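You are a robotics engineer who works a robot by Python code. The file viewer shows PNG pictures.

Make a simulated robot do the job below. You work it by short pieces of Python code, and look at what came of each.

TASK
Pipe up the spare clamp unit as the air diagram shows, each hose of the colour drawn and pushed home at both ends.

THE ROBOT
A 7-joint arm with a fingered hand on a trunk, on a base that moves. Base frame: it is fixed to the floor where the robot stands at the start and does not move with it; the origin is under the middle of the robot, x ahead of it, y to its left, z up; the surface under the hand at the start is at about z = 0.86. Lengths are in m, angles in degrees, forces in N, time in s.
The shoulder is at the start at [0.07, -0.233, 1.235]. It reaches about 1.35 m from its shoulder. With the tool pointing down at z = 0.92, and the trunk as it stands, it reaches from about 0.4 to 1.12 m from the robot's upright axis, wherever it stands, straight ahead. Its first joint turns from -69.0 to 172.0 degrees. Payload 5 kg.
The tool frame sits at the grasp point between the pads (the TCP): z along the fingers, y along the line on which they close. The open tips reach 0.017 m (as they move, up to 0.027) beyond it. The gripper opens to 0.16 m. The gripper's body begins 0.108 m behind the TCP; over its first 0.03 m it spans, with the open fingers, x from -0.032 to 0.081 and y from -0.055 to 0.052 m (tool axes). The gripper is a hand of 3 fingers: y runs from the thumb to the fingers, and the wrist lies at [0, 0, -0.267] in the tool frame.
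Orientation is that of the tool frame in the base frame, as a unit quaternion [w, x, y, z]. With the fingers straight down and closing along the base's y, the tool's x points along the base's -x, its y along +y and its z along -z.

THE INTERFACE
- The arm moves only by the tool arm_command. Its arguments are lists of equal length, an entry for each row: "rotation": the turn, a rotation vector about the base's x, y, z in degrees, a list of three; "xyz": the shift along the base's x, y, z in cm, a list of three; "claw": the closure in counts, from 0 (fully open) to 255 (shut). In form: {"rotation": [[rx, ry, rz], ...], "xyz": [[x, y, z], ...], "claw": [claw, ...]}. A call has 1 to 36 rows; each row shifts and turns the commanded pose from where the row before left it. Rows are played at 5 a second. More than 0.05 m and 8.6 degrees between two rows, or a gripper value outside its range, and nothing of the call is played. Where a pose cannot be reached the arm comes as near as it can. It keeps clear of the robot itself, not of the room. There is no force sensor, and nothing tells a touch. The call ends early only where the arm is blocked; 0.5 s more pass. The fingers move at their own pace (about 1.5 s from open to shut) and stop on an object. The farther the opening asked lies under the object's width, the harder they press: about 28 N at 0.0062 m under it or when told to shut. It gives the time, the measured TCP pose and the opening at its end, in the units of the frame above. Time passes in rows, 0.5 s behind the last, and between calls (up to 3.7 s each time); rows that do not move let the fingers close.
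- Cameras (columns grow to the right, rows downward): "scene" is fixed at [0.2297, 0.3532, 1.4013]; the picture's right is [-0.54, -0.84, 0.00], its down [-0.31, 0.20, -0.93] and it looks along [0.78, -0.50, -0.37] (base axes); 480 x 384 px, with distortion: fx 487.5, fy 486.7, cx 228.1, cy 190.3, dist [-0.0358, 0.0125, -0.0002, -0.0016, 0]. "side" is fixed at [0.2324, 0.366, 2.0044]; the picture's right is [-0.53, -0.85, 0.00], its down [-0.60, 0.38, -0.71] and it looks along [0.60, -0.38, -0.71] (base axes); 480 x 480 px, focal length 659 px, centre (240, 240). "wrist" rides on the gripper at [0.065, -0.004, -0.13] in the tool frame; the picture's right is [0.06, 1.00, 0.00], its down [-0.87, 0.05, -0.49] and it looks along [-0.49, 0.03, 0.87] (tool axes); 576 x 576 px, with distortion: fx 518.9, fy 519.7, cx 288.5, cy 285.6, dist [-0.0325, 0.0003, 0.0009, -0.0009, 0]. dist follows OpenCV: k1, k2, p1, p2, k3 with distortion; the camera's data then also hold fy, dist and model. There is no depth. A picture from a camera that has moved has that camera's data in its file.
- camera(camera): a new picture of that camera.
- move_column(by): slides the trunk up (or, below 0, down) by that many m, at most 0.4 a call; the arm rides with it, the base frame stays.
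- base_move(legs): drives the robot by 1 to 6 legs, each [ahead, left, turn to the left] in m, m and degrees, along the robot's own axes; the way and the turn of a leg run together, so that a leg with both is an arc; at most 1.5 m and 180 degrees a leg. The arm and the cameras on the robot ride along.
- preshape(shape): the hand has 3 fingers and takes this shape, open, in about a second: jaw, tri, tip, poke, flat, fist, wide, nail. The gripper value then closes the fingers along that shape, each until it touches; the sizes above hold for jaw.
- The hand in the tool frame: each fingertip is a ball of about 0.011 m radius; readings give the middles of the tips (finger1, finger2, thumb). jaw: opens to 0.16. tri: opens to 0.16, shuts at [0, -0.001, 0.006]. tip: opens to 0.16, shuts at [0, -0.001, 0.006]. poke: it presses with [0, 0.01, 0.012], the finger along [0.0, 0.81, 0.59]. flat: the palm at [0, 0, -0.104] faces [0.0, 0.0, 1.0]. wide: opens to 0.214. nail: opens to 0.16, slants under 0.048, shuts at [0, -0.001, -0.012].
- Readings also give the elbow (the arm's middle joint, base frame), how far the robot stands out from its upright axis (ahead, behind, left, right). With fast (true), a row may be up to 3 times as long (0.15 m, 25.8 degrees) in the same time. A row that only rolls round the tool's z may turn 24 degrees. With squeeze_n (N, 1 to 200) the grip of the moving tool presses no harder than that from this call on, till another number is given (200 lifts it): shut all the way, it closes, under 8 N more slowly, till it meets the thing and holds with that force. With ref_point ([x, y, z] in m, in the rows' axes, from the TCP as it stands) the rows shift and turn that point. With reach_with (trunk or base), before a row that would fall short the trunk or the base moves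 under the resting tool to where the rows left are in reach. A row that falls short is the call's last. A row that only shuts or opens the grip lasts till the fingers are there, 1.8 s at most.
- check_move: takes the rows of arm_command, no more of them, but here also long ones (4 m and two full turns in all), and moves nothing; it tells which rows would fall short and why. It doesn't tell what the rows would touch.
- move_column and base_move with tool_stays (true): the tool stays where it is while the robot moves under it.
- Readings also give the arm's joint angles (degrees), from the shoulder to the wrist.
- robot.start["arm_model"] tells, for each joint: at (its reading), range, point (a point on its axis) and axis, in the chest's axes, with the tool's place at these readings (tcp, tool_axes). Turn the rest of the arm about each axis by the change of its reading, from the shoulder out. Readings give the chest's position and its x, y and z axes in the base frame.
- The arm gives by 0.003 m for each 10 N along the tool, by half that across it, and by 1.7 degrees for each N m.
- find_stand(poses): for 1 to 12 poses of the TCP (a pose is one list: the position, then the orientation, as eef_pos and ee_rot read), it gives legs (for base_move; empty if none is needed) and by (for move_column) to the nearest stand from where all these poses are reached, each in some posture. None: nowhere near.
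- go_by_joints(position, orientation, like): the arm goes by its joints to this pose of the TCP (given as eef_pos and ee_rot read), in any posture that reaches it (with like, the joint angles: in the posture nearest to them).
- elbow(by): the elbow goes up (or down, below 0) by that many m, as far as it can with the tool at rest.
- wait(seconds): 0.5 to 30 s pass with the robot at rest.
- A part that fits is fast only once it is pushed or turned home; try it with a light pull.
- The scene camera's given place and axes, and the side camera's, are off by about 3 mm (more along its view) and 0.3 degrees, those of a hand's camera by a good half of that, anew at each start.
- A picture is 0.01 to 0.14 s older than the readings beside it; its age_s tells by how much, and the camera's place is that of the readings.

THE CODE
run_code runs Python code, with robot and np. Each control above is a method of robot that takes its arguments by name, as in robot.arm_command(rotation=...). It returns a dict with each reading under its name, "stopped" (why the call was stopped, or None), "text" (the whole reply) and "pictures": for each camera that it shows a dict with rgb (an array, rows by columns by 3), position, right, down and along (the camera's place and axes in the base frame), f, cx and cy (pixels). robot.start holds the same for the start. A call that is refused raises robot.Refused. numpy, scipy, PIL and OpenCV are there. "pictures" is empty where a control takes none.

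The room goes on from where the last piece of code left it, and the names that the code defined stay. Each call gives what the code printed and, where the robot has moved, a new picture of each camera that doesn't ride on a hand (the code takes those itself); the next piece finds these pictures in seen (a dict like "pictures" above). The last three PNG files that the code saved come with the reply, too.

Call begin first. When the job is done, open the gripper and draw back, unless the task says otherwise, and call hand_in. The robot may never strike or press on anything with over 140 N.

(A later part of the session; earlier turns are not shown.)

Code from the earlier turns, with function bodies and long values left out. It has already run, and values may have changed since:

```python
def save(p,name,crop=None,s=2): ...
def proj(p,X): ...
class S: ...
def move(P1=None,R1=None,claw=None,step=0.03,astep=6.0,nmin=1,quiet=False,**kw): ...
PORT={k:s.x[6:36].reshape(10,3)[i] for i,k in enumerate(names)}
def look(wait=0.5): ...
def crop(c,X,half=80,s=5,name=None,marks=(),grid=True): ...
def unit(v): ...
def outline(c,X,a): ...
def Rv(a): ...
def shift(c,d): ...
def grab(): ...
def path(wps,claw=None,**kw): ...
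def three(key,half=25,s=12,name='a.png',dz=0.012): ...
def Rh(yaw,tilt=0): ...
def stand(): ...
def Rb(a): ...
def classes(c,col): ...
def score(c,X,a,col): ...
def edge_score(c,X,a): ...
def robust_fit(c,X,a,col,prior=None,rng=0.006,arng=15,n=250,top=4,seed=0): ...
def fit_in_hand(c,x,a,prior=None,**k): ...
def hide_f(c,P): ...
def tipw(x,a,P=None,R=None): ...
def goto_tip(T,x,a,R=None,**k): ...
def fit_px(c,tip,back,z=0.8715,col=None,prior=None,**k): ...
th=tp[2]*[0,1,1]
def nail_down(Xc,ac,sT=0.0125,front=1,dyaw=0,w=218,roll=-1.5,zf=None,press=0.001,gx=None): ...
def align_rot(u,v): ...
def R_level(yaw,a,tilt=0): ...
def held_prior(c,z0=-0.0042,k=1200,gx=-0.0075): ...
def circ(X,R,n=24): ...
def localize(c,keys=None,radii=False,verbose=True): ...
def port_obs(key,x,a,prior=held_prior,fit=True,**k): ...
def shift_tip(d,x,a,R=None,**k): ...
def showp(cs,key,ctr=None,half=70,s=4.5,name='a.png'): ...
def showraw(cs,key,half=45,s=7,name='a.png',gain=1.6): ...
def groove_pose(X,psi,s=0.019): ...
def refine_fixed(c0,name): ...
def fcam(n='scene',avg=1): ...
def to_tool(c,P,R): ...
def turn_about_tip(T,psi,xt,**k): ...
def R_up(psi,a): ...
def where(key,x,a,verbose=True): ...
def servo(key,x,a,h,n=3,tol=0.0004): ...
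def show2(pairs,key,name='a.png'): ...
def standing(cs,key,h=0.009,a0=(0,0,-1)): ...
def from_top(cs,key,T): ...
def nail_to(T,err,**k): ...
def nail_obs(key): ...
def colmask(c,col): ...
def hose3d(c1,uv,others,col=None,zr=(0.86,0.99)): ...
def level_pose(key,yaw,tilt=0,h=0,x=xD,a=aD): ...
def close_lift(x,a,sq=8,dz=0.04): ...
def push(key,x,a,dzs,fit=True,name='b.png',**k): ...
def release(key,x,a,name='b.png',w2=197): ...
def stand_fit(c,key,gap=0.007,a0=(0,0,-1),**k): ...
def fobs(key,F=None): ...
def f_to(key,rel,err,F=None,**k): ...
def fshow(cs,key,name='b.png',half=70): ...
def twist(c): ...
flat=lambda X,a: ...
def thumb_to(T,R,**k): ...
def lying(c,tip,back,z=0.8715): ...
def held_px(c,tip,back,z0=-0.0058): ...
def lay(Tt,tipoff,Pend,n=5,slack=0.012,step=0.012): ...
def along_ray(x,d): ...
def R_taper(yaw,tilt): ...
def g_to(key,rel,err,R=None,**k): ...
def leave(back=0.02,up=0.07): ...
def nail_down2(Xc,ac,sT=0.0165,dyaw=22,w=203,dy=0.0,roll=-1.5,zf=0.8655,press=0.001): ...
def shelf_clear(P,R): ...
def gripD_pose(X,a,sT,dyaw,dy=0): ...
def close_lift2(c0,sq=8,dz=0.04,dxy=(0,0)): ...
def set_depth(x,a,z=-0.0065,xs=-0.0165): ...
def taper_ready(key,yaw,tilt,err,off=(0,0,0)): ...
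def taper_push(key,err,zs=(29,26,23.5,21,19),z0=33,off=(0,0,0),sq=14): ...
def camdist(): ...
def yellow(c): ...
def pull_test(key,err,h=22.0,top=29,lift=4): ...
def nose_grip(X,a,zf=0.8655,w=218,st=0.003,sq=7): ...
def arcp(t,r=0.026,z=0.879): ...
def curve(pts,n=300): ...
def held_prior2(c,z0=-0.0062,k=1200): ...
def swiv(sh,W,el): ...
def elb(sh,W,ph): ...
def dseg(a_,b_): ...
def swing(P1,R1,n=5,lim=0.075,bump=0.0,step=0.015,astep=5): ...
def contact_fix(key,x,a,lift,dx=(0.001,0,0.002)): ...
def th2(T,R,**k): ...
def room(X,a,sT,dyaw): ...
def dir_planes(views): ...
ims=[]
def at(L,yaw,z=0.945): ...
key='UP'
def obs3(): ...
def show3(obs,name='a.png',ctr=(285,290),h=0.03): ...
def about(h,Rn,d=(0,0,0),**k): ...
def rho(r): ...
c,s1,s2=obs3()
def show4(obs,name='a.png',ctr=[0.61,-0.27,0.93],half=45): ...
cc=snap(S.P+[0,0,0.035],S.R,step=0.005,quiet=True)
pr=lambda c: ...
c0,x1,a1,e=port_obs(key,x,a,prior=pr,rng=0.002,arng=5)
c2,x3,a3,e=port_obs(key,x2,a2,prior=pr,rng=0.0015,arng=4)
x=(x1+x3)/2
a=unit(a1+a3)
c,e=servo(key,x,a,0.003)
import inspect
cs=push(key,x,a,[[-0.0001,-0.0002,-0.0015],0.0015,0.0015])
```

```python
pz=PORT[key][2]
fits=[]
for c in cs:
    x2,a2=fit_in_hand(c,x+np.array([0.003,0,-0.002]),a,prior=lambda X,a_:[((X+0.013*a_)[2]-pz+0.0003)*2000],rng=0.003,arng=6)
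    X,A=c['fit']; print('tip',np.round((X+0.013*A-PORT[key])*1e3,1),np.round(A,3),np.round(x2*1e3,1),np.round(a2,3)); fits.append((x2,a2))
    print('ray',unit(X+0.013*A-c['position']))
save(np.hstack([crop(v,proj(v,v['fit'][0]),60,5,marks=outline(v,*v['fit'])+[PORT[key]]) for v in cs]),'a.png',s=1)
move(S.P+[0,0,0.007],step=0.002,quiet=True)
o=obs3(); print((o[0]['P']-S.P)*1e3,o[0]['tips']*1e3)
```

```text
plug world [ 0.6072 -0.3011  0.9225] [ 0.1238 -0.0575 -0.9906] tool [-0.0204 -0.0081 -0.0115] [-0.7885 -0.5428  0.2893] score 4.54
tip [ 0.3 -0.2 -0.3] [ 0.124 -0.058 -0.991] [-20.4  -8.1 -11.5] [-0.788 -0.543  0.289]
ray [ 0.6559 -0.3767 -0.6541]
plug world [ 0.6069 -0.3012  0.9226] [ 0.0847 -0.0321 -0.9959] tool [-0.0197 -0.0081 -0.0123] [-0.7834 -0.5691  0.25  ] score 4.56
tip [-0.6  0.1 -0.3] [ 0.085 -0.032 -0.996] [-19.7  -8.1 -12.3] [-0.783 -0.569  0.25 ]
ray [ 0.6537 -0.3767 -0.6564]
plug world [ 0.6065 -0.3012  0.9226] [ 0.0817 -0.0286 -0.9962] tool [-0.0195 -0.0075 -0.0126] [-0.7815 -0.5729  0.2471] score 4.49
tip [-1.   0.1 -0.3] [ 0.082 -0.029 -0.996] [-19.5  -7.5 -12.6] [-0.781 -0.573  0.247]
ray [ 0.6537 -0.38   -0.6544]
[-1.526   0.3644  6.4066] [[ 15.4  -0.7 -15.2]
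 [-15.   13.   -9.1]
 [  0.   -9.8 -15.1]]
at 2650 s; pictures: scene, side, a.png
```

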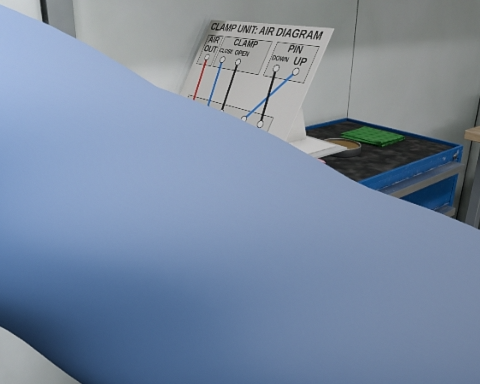

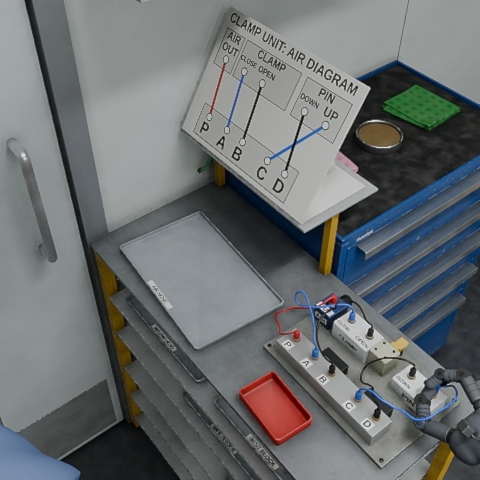

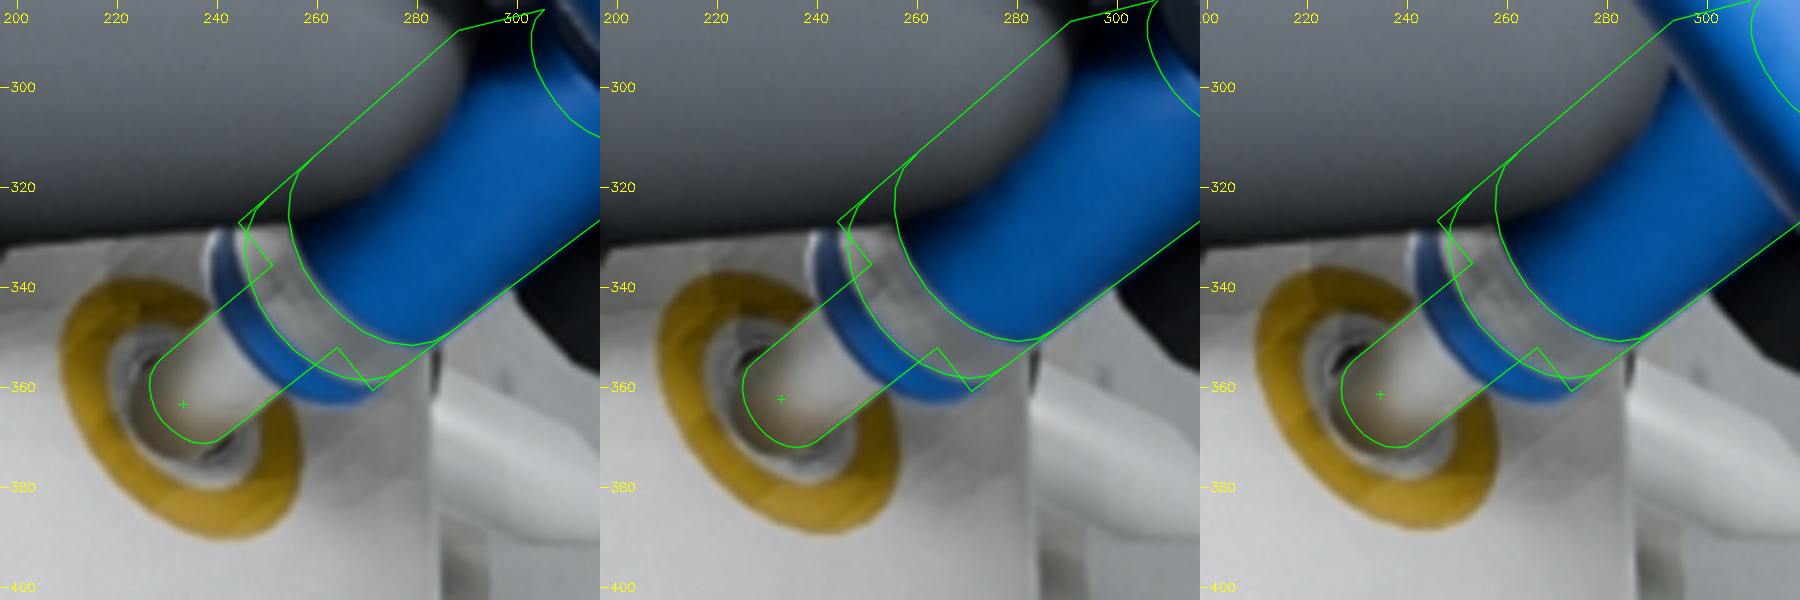

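```python
cp=np.array([0.065,-0.004,-0.13]); u=unit(x-cp); xn=x-0.0033*u
pr=lambda c:held_prior2(c,-0.0151)
c=o[0]; c['ft']=(xn,a); c=localize(c); X,A=c['fit']; print((X+0.013*A-PORT[key])*1e3,A)
im1=crop(c,proj(c,X),70,6,marks=outline(c,*c['fit'])+[PORT[key]])
c2,x3,a3,e=port_obs(key,xn,a,prior=pr,rng=0.0015,arng=4)
im2=crop(c2,proj(c,X),70,6,marks=outline(c2,*c2['fit'])+[PORT[key]])
save(np.hstack([im1,im2]),'a.png',s=1)
save(c2['rgb'],'b.png',s=2)
```

```text
localize ['UP'] d mm [-0.3  0.2  0.3] rot [-0.   -0.01  0.  ] res 0.07 
[-3.4209  1.7981  2.4835] [ 0.0075  0.005  -1.    ]
plug world [ 0.6048 -0.2992  0.9258] [ 0.0284 -0.0094 -0.9996] tool [-0.0195 -0.0081 -0.0139] [-0.7844 -0.5896  0.1927] score 4.49
localize ['UP'] d mm [-0.7 -0.6  0.8] rot [-0.02 -0.01 -0.02] res 0.09 
tip-hole mm [-4.   1.7  3.7] axis [ 0.0286 -0.0098 -0.9995]
at 2650 s; pictures: scene, side, a.png, b.png
```

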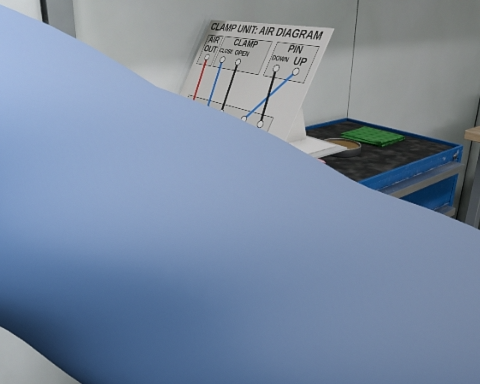

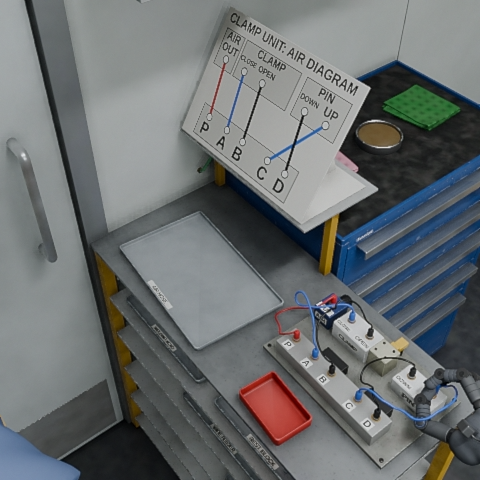

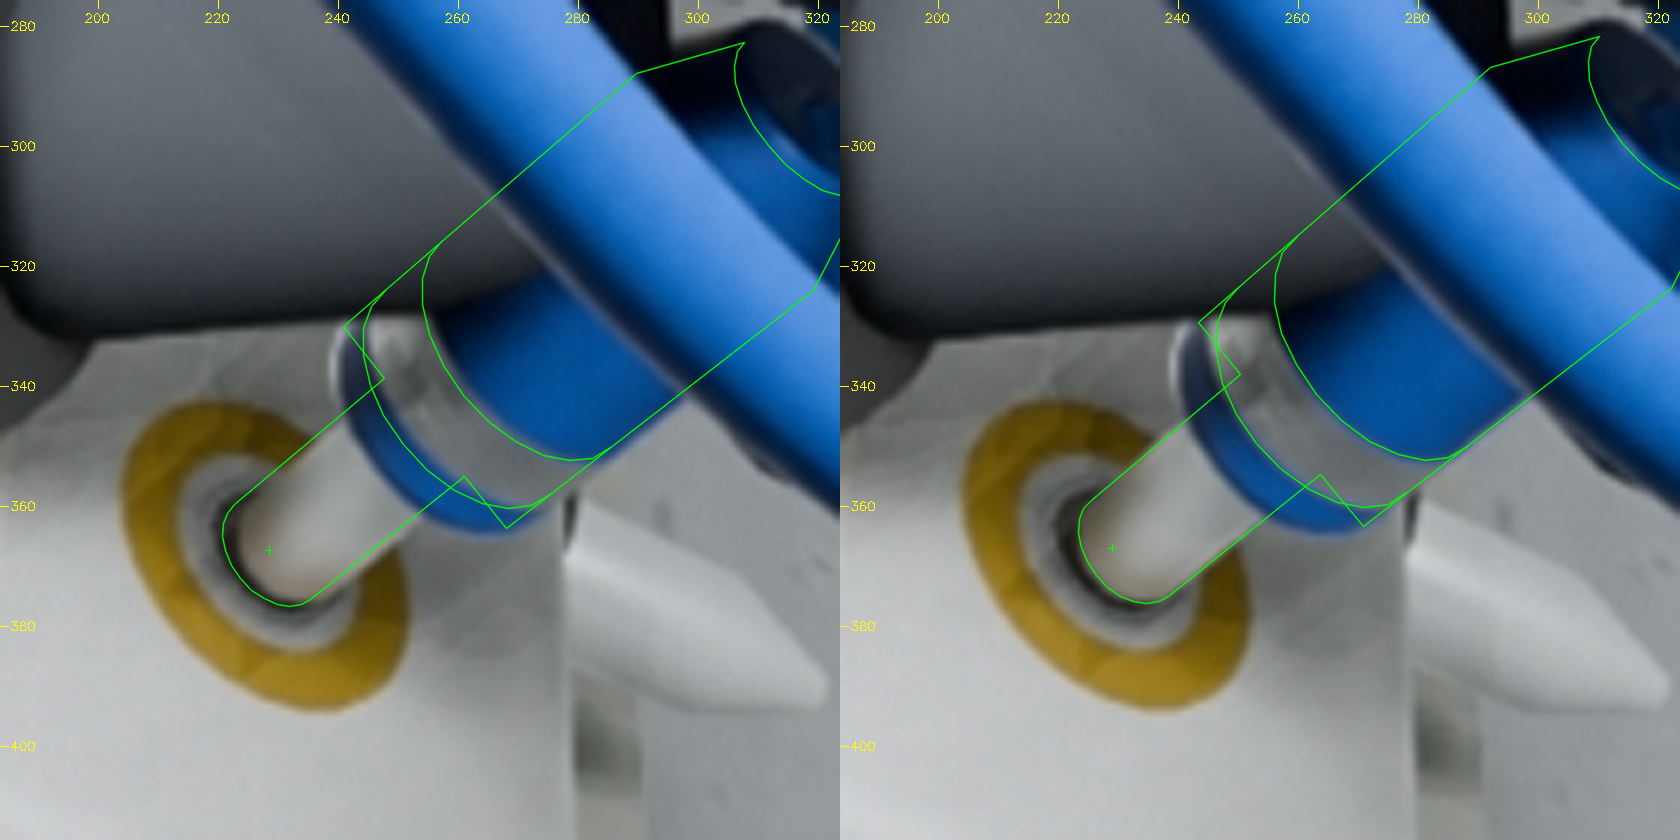

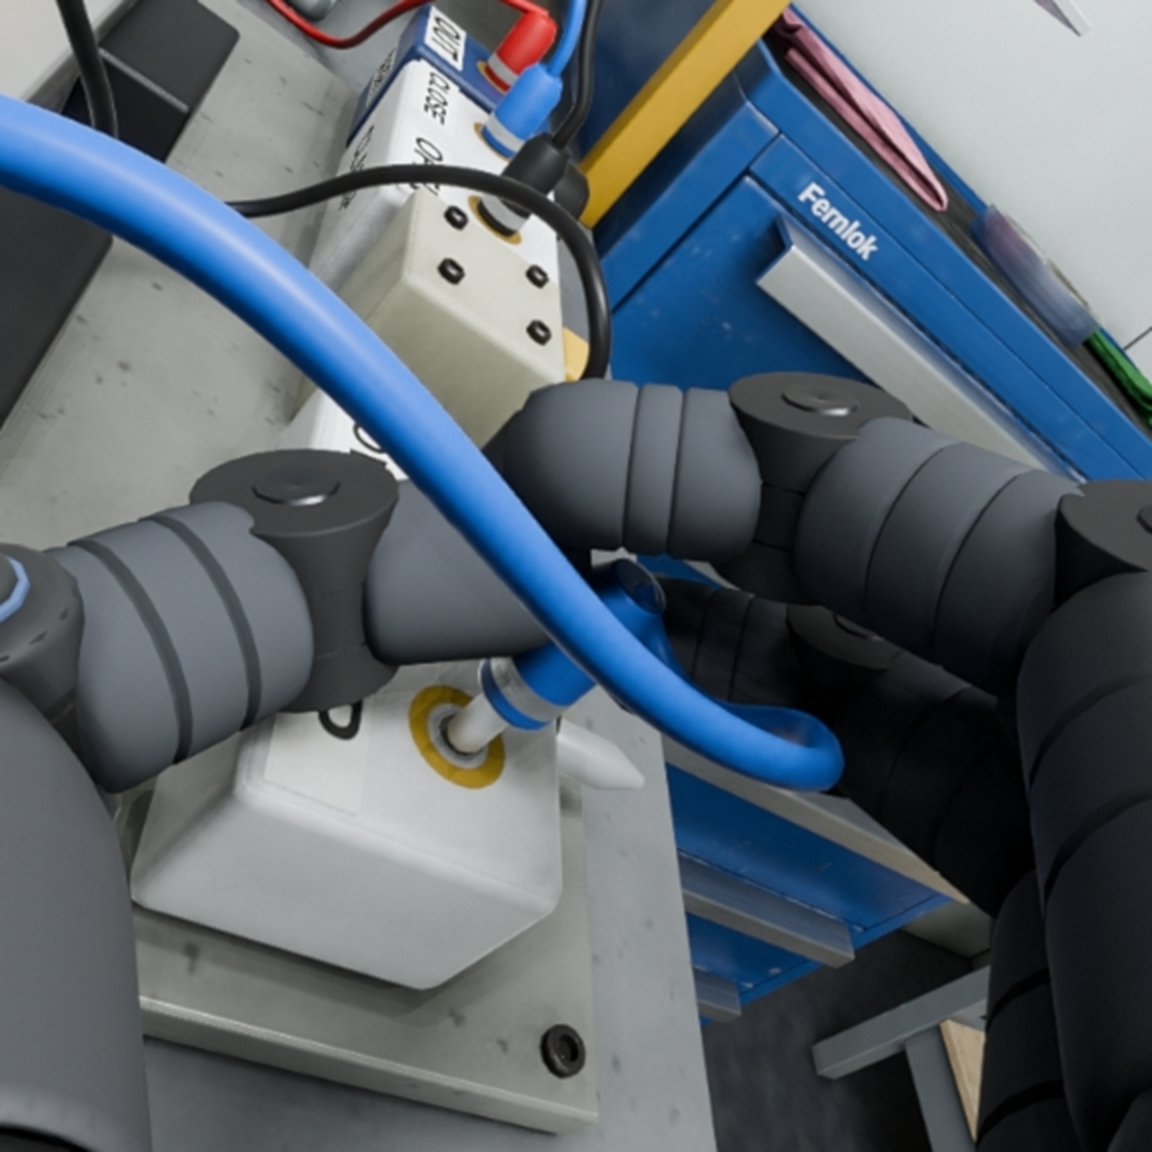

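```python
x,a=x3,a3
cs=push(key,x,a,[[0.0032,-0.0016,0],0.0015,0.0015])
```

```text
rigid tip-hole [-0.5  0.1  3.7] lag [-1.2  0.4  6.2] rot [ 0.3 -0.3 -1.9] tips [ 15.4  -0.7 -15.2 -15.   13.   -9.1   0.   -9.8 -15.1] ['UP']
rigid tip-hole [-0.9 -0.2  1.9] lag [-1.6  0.   5.9] rot [ 0.3 -0.3 -1.9] tips [ 15.4  -0.7 -15.2 -15.   13.   -9.1   0.   -9.8 -15.1] ['UP']
rigid tip-hole [-0.3  0.1  0.6] lag [-1.   0.4  6.1] rot [ 0.3 -0.3 -1.9] tips [ 15.4  -0.7 -15.2 -15.   13.   -9.1   0.   -9.8 -15.1] ['UP']
at 2654 s; pictures: scene, side, b.png
```

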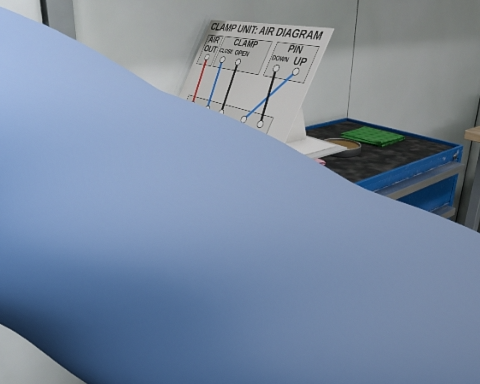

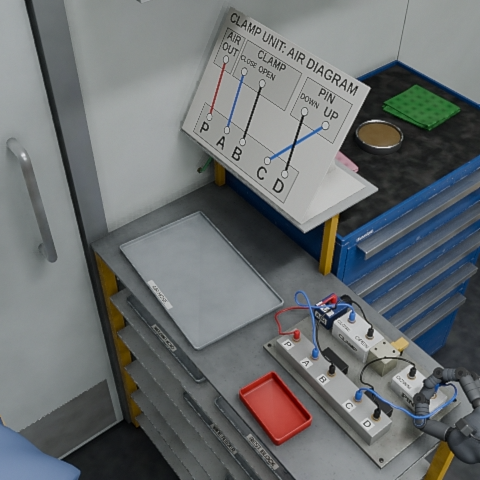

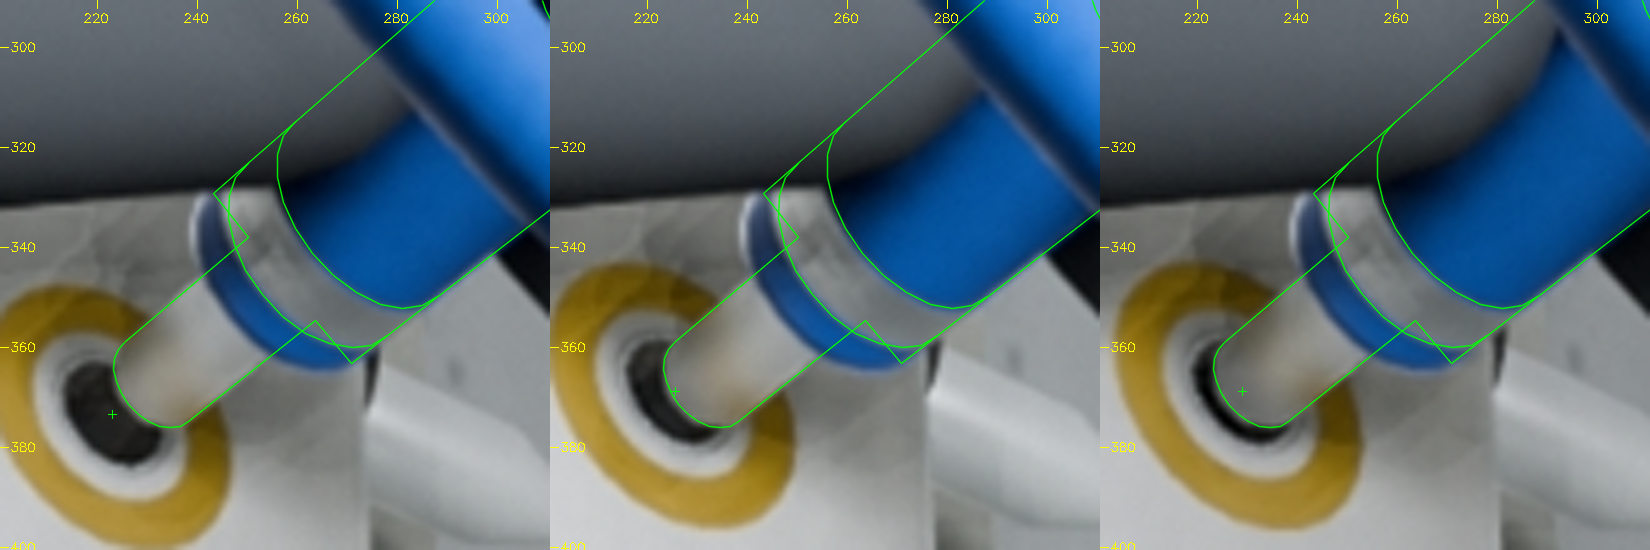

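```python
cs=push(key,x,a,[0.0012,0.0012,0.0012])
```

```text
rigid tip-hole [-0.8 -0.2 -1. ] lag [-1.5  0.1  5.7] rot [ 0.3 -0.3 -1.9] tips [ 15.4  -0.7 -15.2 -15.   13.   -9.1   0.   -9.8 -15.1] ['UP']
rigid tip-hole [-0.8 -0.1 -1.2] lag [-1.4  0.1  6.7] rot [ 0.3 -0.2 -1.9] tips [ 15.4  -0.7 -15.2 -15.   13.   -9.1   0.   -9.8 -15.1] ['UP']
rigid tip-hole [-0.4  0.1 -1.9] lag [-1.1  0.4  7.2] rot [ 0.3 -0.2 -1.9] tips [ 15.4  -0.7 -15.2 -15.   13.   -9.1   0.   -9.8 -15.1] ['UP']
at 2657 s; pictures: scene, side, b.png
```

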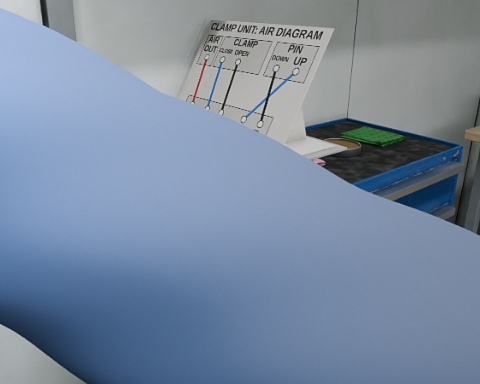

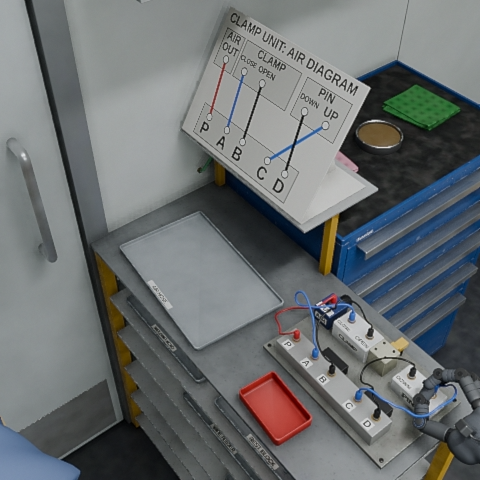

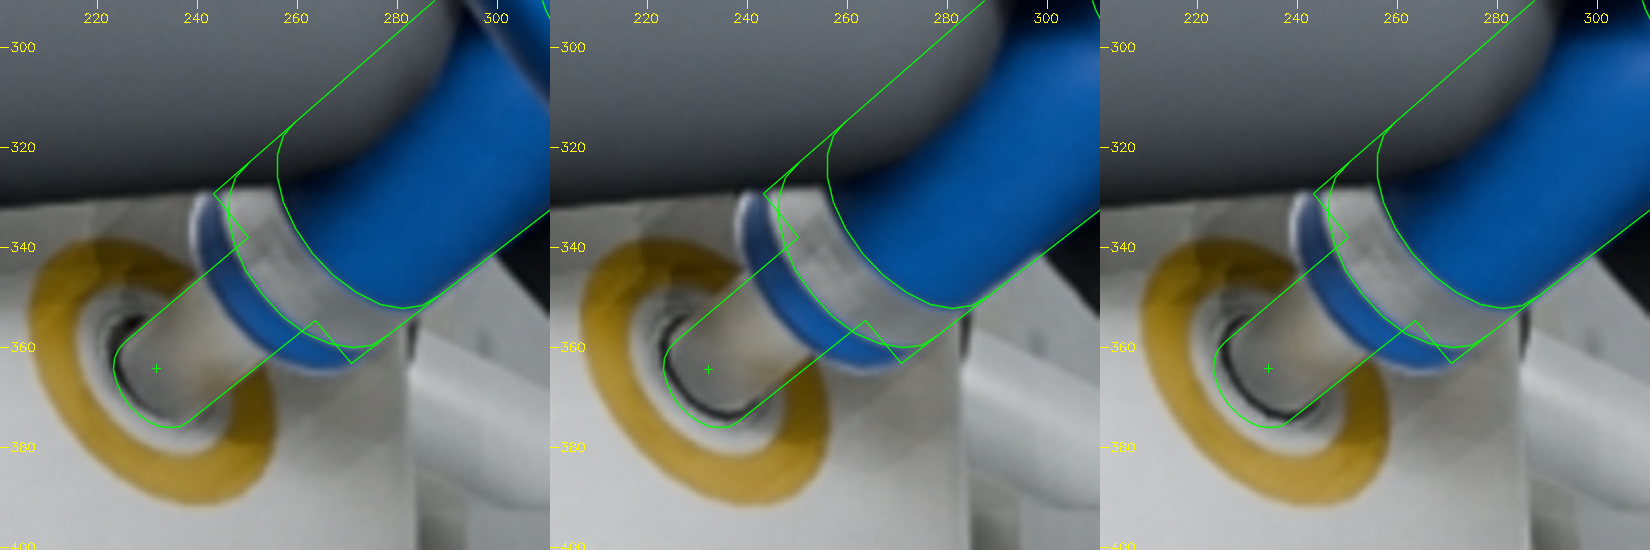

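```python
cs=push(key,x,a,[0.0014,0.0014,0.0014])
```

```text
rigid tip-hole [-0.7 -0.  -2.7] lag [-1.4  0.2  7.8] rot [ 0.4 -0.2 -2. ] tips [ 15.4  -0.7 -15.2 -15.   13.   -9.1   0.   -9.8 -15.1] ['UP']
rigid tip-hole [-1.1  0.2 -2.7] lag [-1.7  0.3  9.2] rot [ 0.4 -0.1 -2.1] tips [ 15.4  -0.7 -15.2 -15.   13.   -9.1   0.   -9.8 -15.1] ['UP']
rigid tip-hole [-0.7  0.2 -3.3] lag [-1.3  0.3  9.9] rot [ 0.5 -0.1 -2. ] tips [ 15.4  -0.7 -15.2 -15.   13.   -9.1   0.   -9.8 -15.1] ['UP']
at 2659 s; pictures: scene, side, b.png
```

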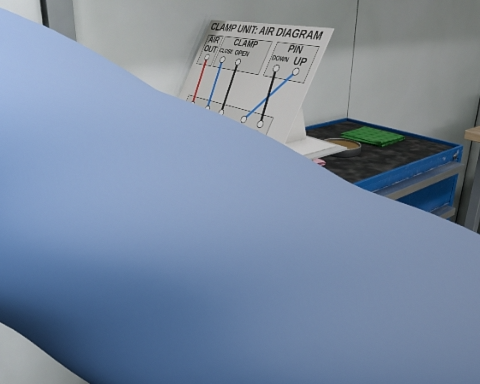

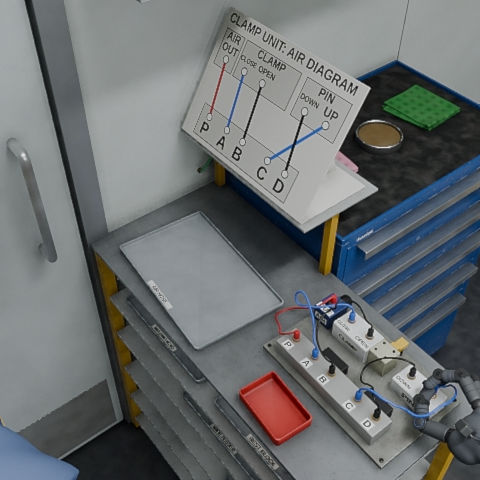

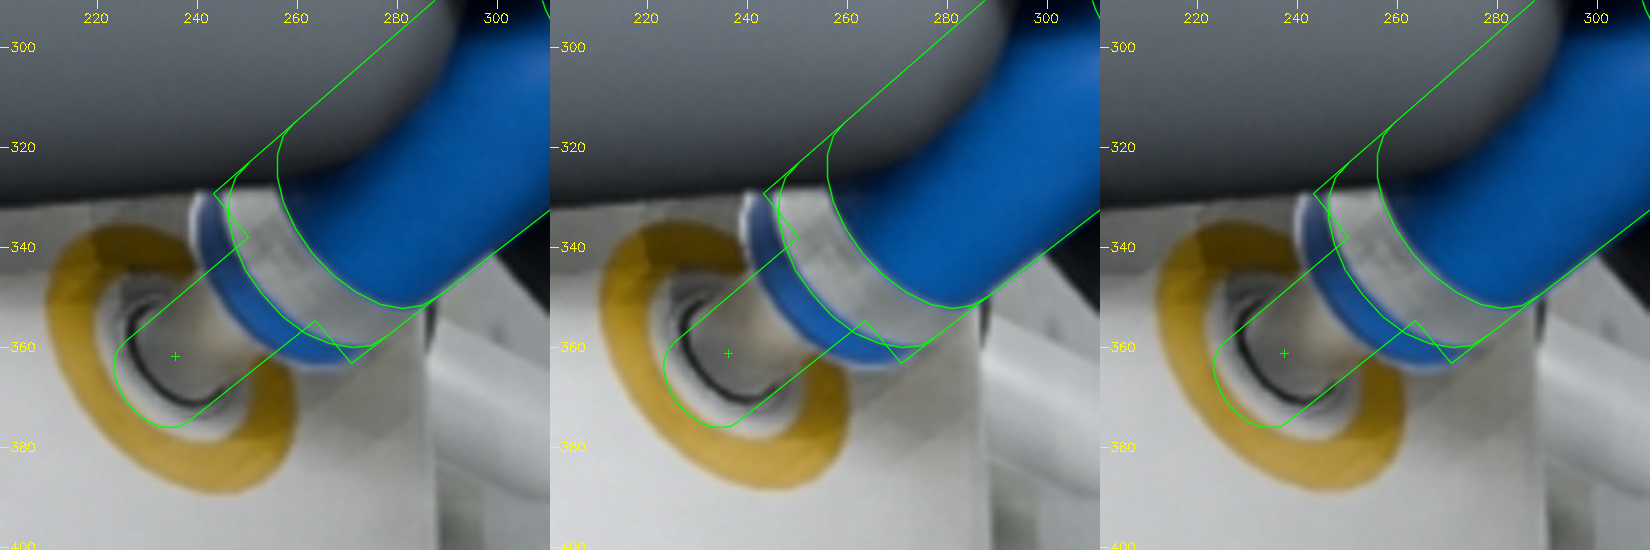

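```python
ims=[look(0.3)['rgb'].astype(float) for i in range(4)]
c=look(0.3); c['ft']=(x,a); c=localize(c)
cc=dict(c); cc['rgb']=np.mean(ims,0).astype(np.uint8)
th=np.linspace(0,2*np.pi,24)
im1=crop(cc,(243,355),36,12)
ring=[PORT[key]+r*np.array([np.cos(t),np.sin(t),0]) for t in th for r in (0.003,)]
im2=crop(cc,(243,355),36,12,marks=[PORT[key]]+outline(c,*c['fit']))
save(np.hstack([im1,im2]),'a.png',s=1)
save(cc['rgb'],'b.png',s=2)
s2=fcam('side',4); save(crop(s2,PORT[key]+[0,0,0.02],45,10,marks=[PORT[key]]),'c.png',s=1)
print((c['P']-S.P)*1e3)
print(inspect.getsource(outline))
```

```text
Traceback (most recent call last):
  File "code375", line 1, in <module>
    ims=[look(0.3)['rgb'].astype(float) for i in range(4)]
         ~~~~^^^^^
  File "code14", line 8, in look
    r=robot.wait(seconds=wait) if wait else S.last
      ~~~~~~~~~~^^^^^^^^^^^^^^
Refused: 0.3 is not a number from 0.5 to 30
at 2659 s; pictures: none, as the robot has not moved
```

```python
ims=[look(0.5)['rgb'].astype(float) for i in range(4)]
c=look(0.5); c['ft']=(x,a); c=localize(c)
cc=dict(c); cc['rgb']=np.mean(ims,0).astype(np.uint8)
im1=crop(cc,(243,355),36,12)
im2=crop(cc,(243,355),36,12,marks=[PORT[key]]+outline(c,*c['fit']))
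save(np.hstack([im1,im2]),'a.png',s=1)
save(cc['rgb'],'b.png',s=2)
s2=fcam('side',4); save(crop(s2,PORT[key]+[0,0,0.02],45,10,marks=[PORT[key]]),'c.png',s=1)
print((c['P']-S.P)*1e3)
```

```text
localize ['UP'] d mm [-0.5 -0.6  1.8] rot [-0.03 -0.02 -0.02] res 0.12 
[-1.318   0.432   9.9617]
at 2662 s; pictures: scene, side, a.png, b.png, c.png
```

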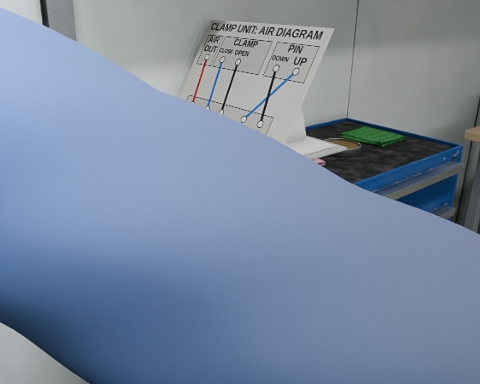

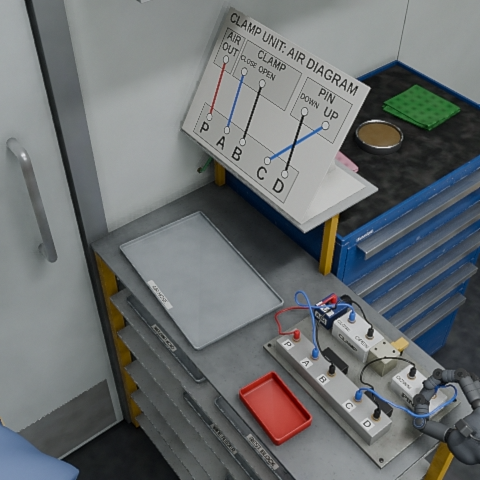

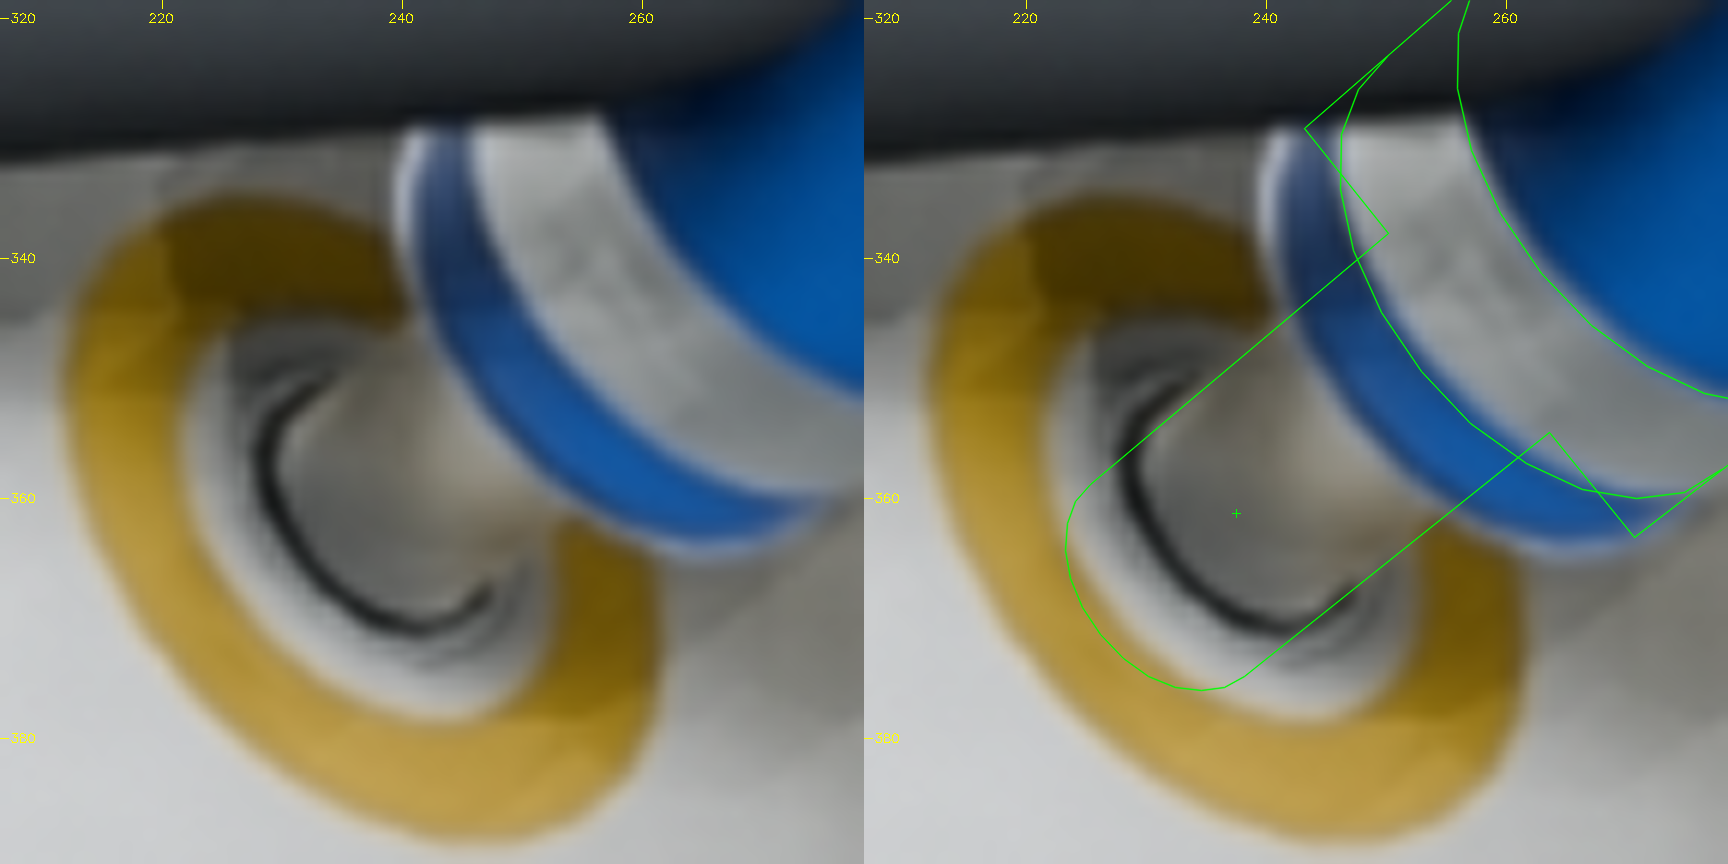

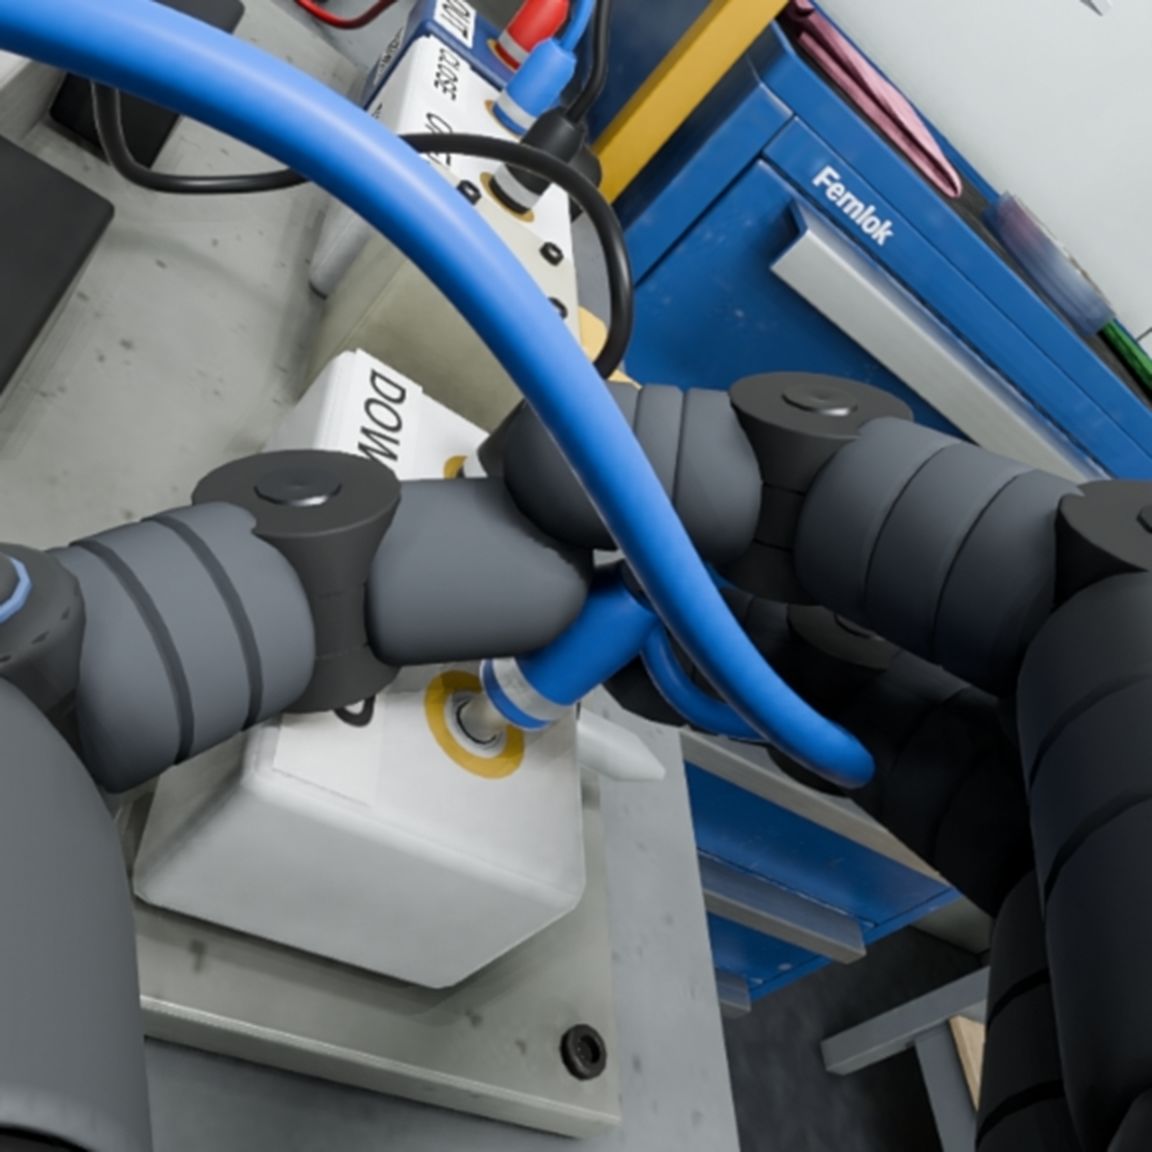

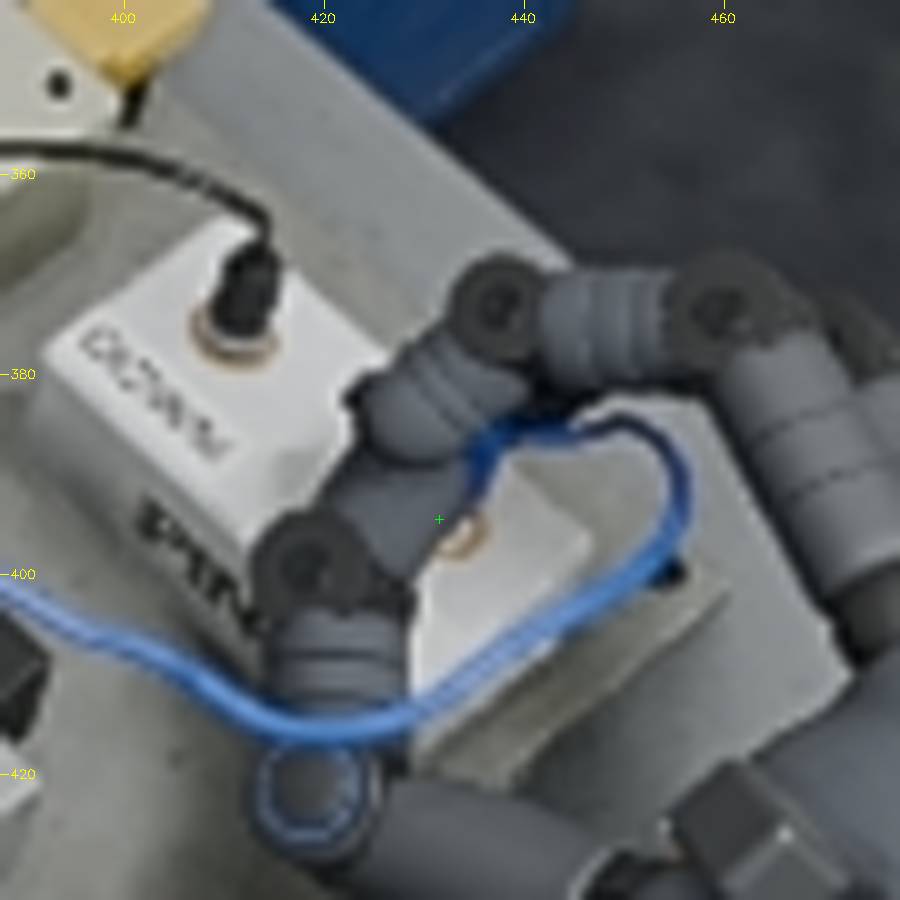

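```python
cs=push(key,x,a,[0.0013,0.0013,0.0013])
```

```text
rigid tip-hole [-0.6  0.4 -3.7] lag [-1.1  0.5 10.8] rot [ 0.5  0.  -1.9] tips [ 15.4  -0.7 -15.2 -15.2  14.4  -8.4   0.   -9.8 -15.1] ['UP']
rigid tip-hole [-0.3  0.1 -4.4] lag [-0.8  0.2 11.4] rot [ 0.6  0.  -1.9] tips [ 15.4  -0.7 -15.2 -15.2  14.4  -8.4   0.4  -9.5 -14.5] ['UP']
rigid tip-hole [-0.6  0.5 -4.3] lag [-1.1  0.5 12.8] rot [ 0.8  0.1 -2. ] tips [ 15.4  -0.7 -15.2 -15.2  14.4  -8.4   0.4  -9.5 -14.5] ['UP']
at 2664 s; pictures: scene, side, b.png
```

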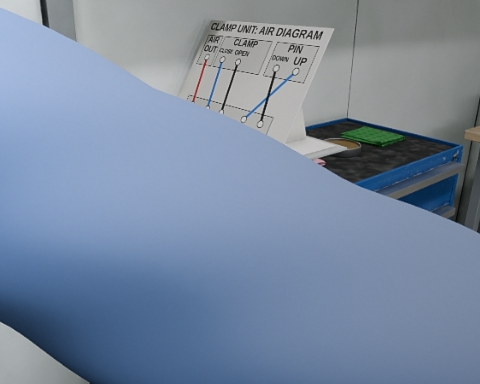

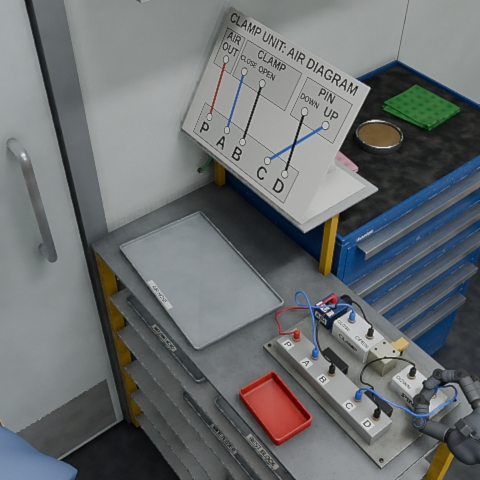

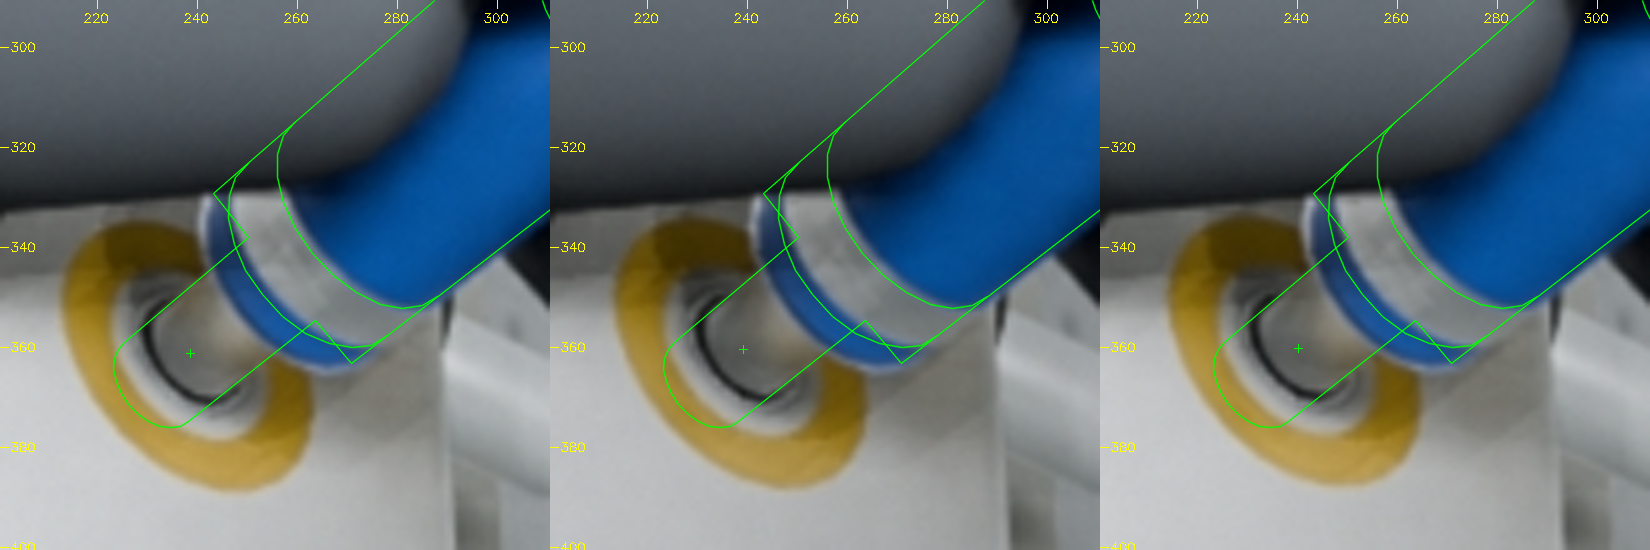

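```python
cL=look(0.5); sL=fcam('side',3)
r=S.last
print(r['text'])
for j in robot.start['arm_model']['joints'] if 'joints' in robot.start['arm_model'] else []: print(j['range'])
print(robot.check_move(rotation=[[0,0,0]],xyz=[[0,0,-1.5]],claw=[255])['text'])
move(S.P+[0,0,0.004],step=0.002,quiet=True); cU=look(0.8)
print((cU['P']-S.P)*1e3,np.degrees((cU['R']*S.R.inv()).as_rotvec()),cU['tips']*1e3)
save(np.hstack([crop(v,(150,340),130,3.5) for v in (cL,cU)]),'a.png',s=1)
```

```text
time: 2664.8
eef_pos: [0.625, -0.2965, 0.937]
ee_rot: [0.232, 0.739, 0.202, 0.599]
gripper_width: 0.0
shape: nail
fingertips: [[0.0154, -0.0007, -0.0152], [-0.0152, 0.0144, -0.0084], [0.0004, -0.0095, -0.0145]]
joint angles: [54.7, 55.8, -80.1, 69.9, -19.5, 60.2, 98.4]
elbow: [0.2426, 0.1664, 1.2393]
trunk travel left (down, up): [-0.825, 0.115]
robot x, y, heading: [0.8793, 0.582, -84.7]
stands out: [0.92, 0.28, 0.28, 0.768]
chest position: [0.8749, 0.5771, 1.4343]
chest axes: [[0.0921, -0.9958, -0.002], [0.9957, 0.0921, 0.0047], [-0.0045, -0.0024, 1.0]]
every row is in reach
fingertips at the last pose, as now bent (base frame): [[0.614, -0.286, 0.93], [0.614, -0.316, 0.914], [0.611, -0.288, 0.913]]
[-1.0893  0.4831  7.2606] [ 0.6557 -0.0866 -1.9917] [[ 15.4  -0.7 -15.2]
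 [-15.2  14.4  -8.4]
 [  0.4  -9.5 -14.5]]
at 2666 s; pictures: scene, side, a.png
```

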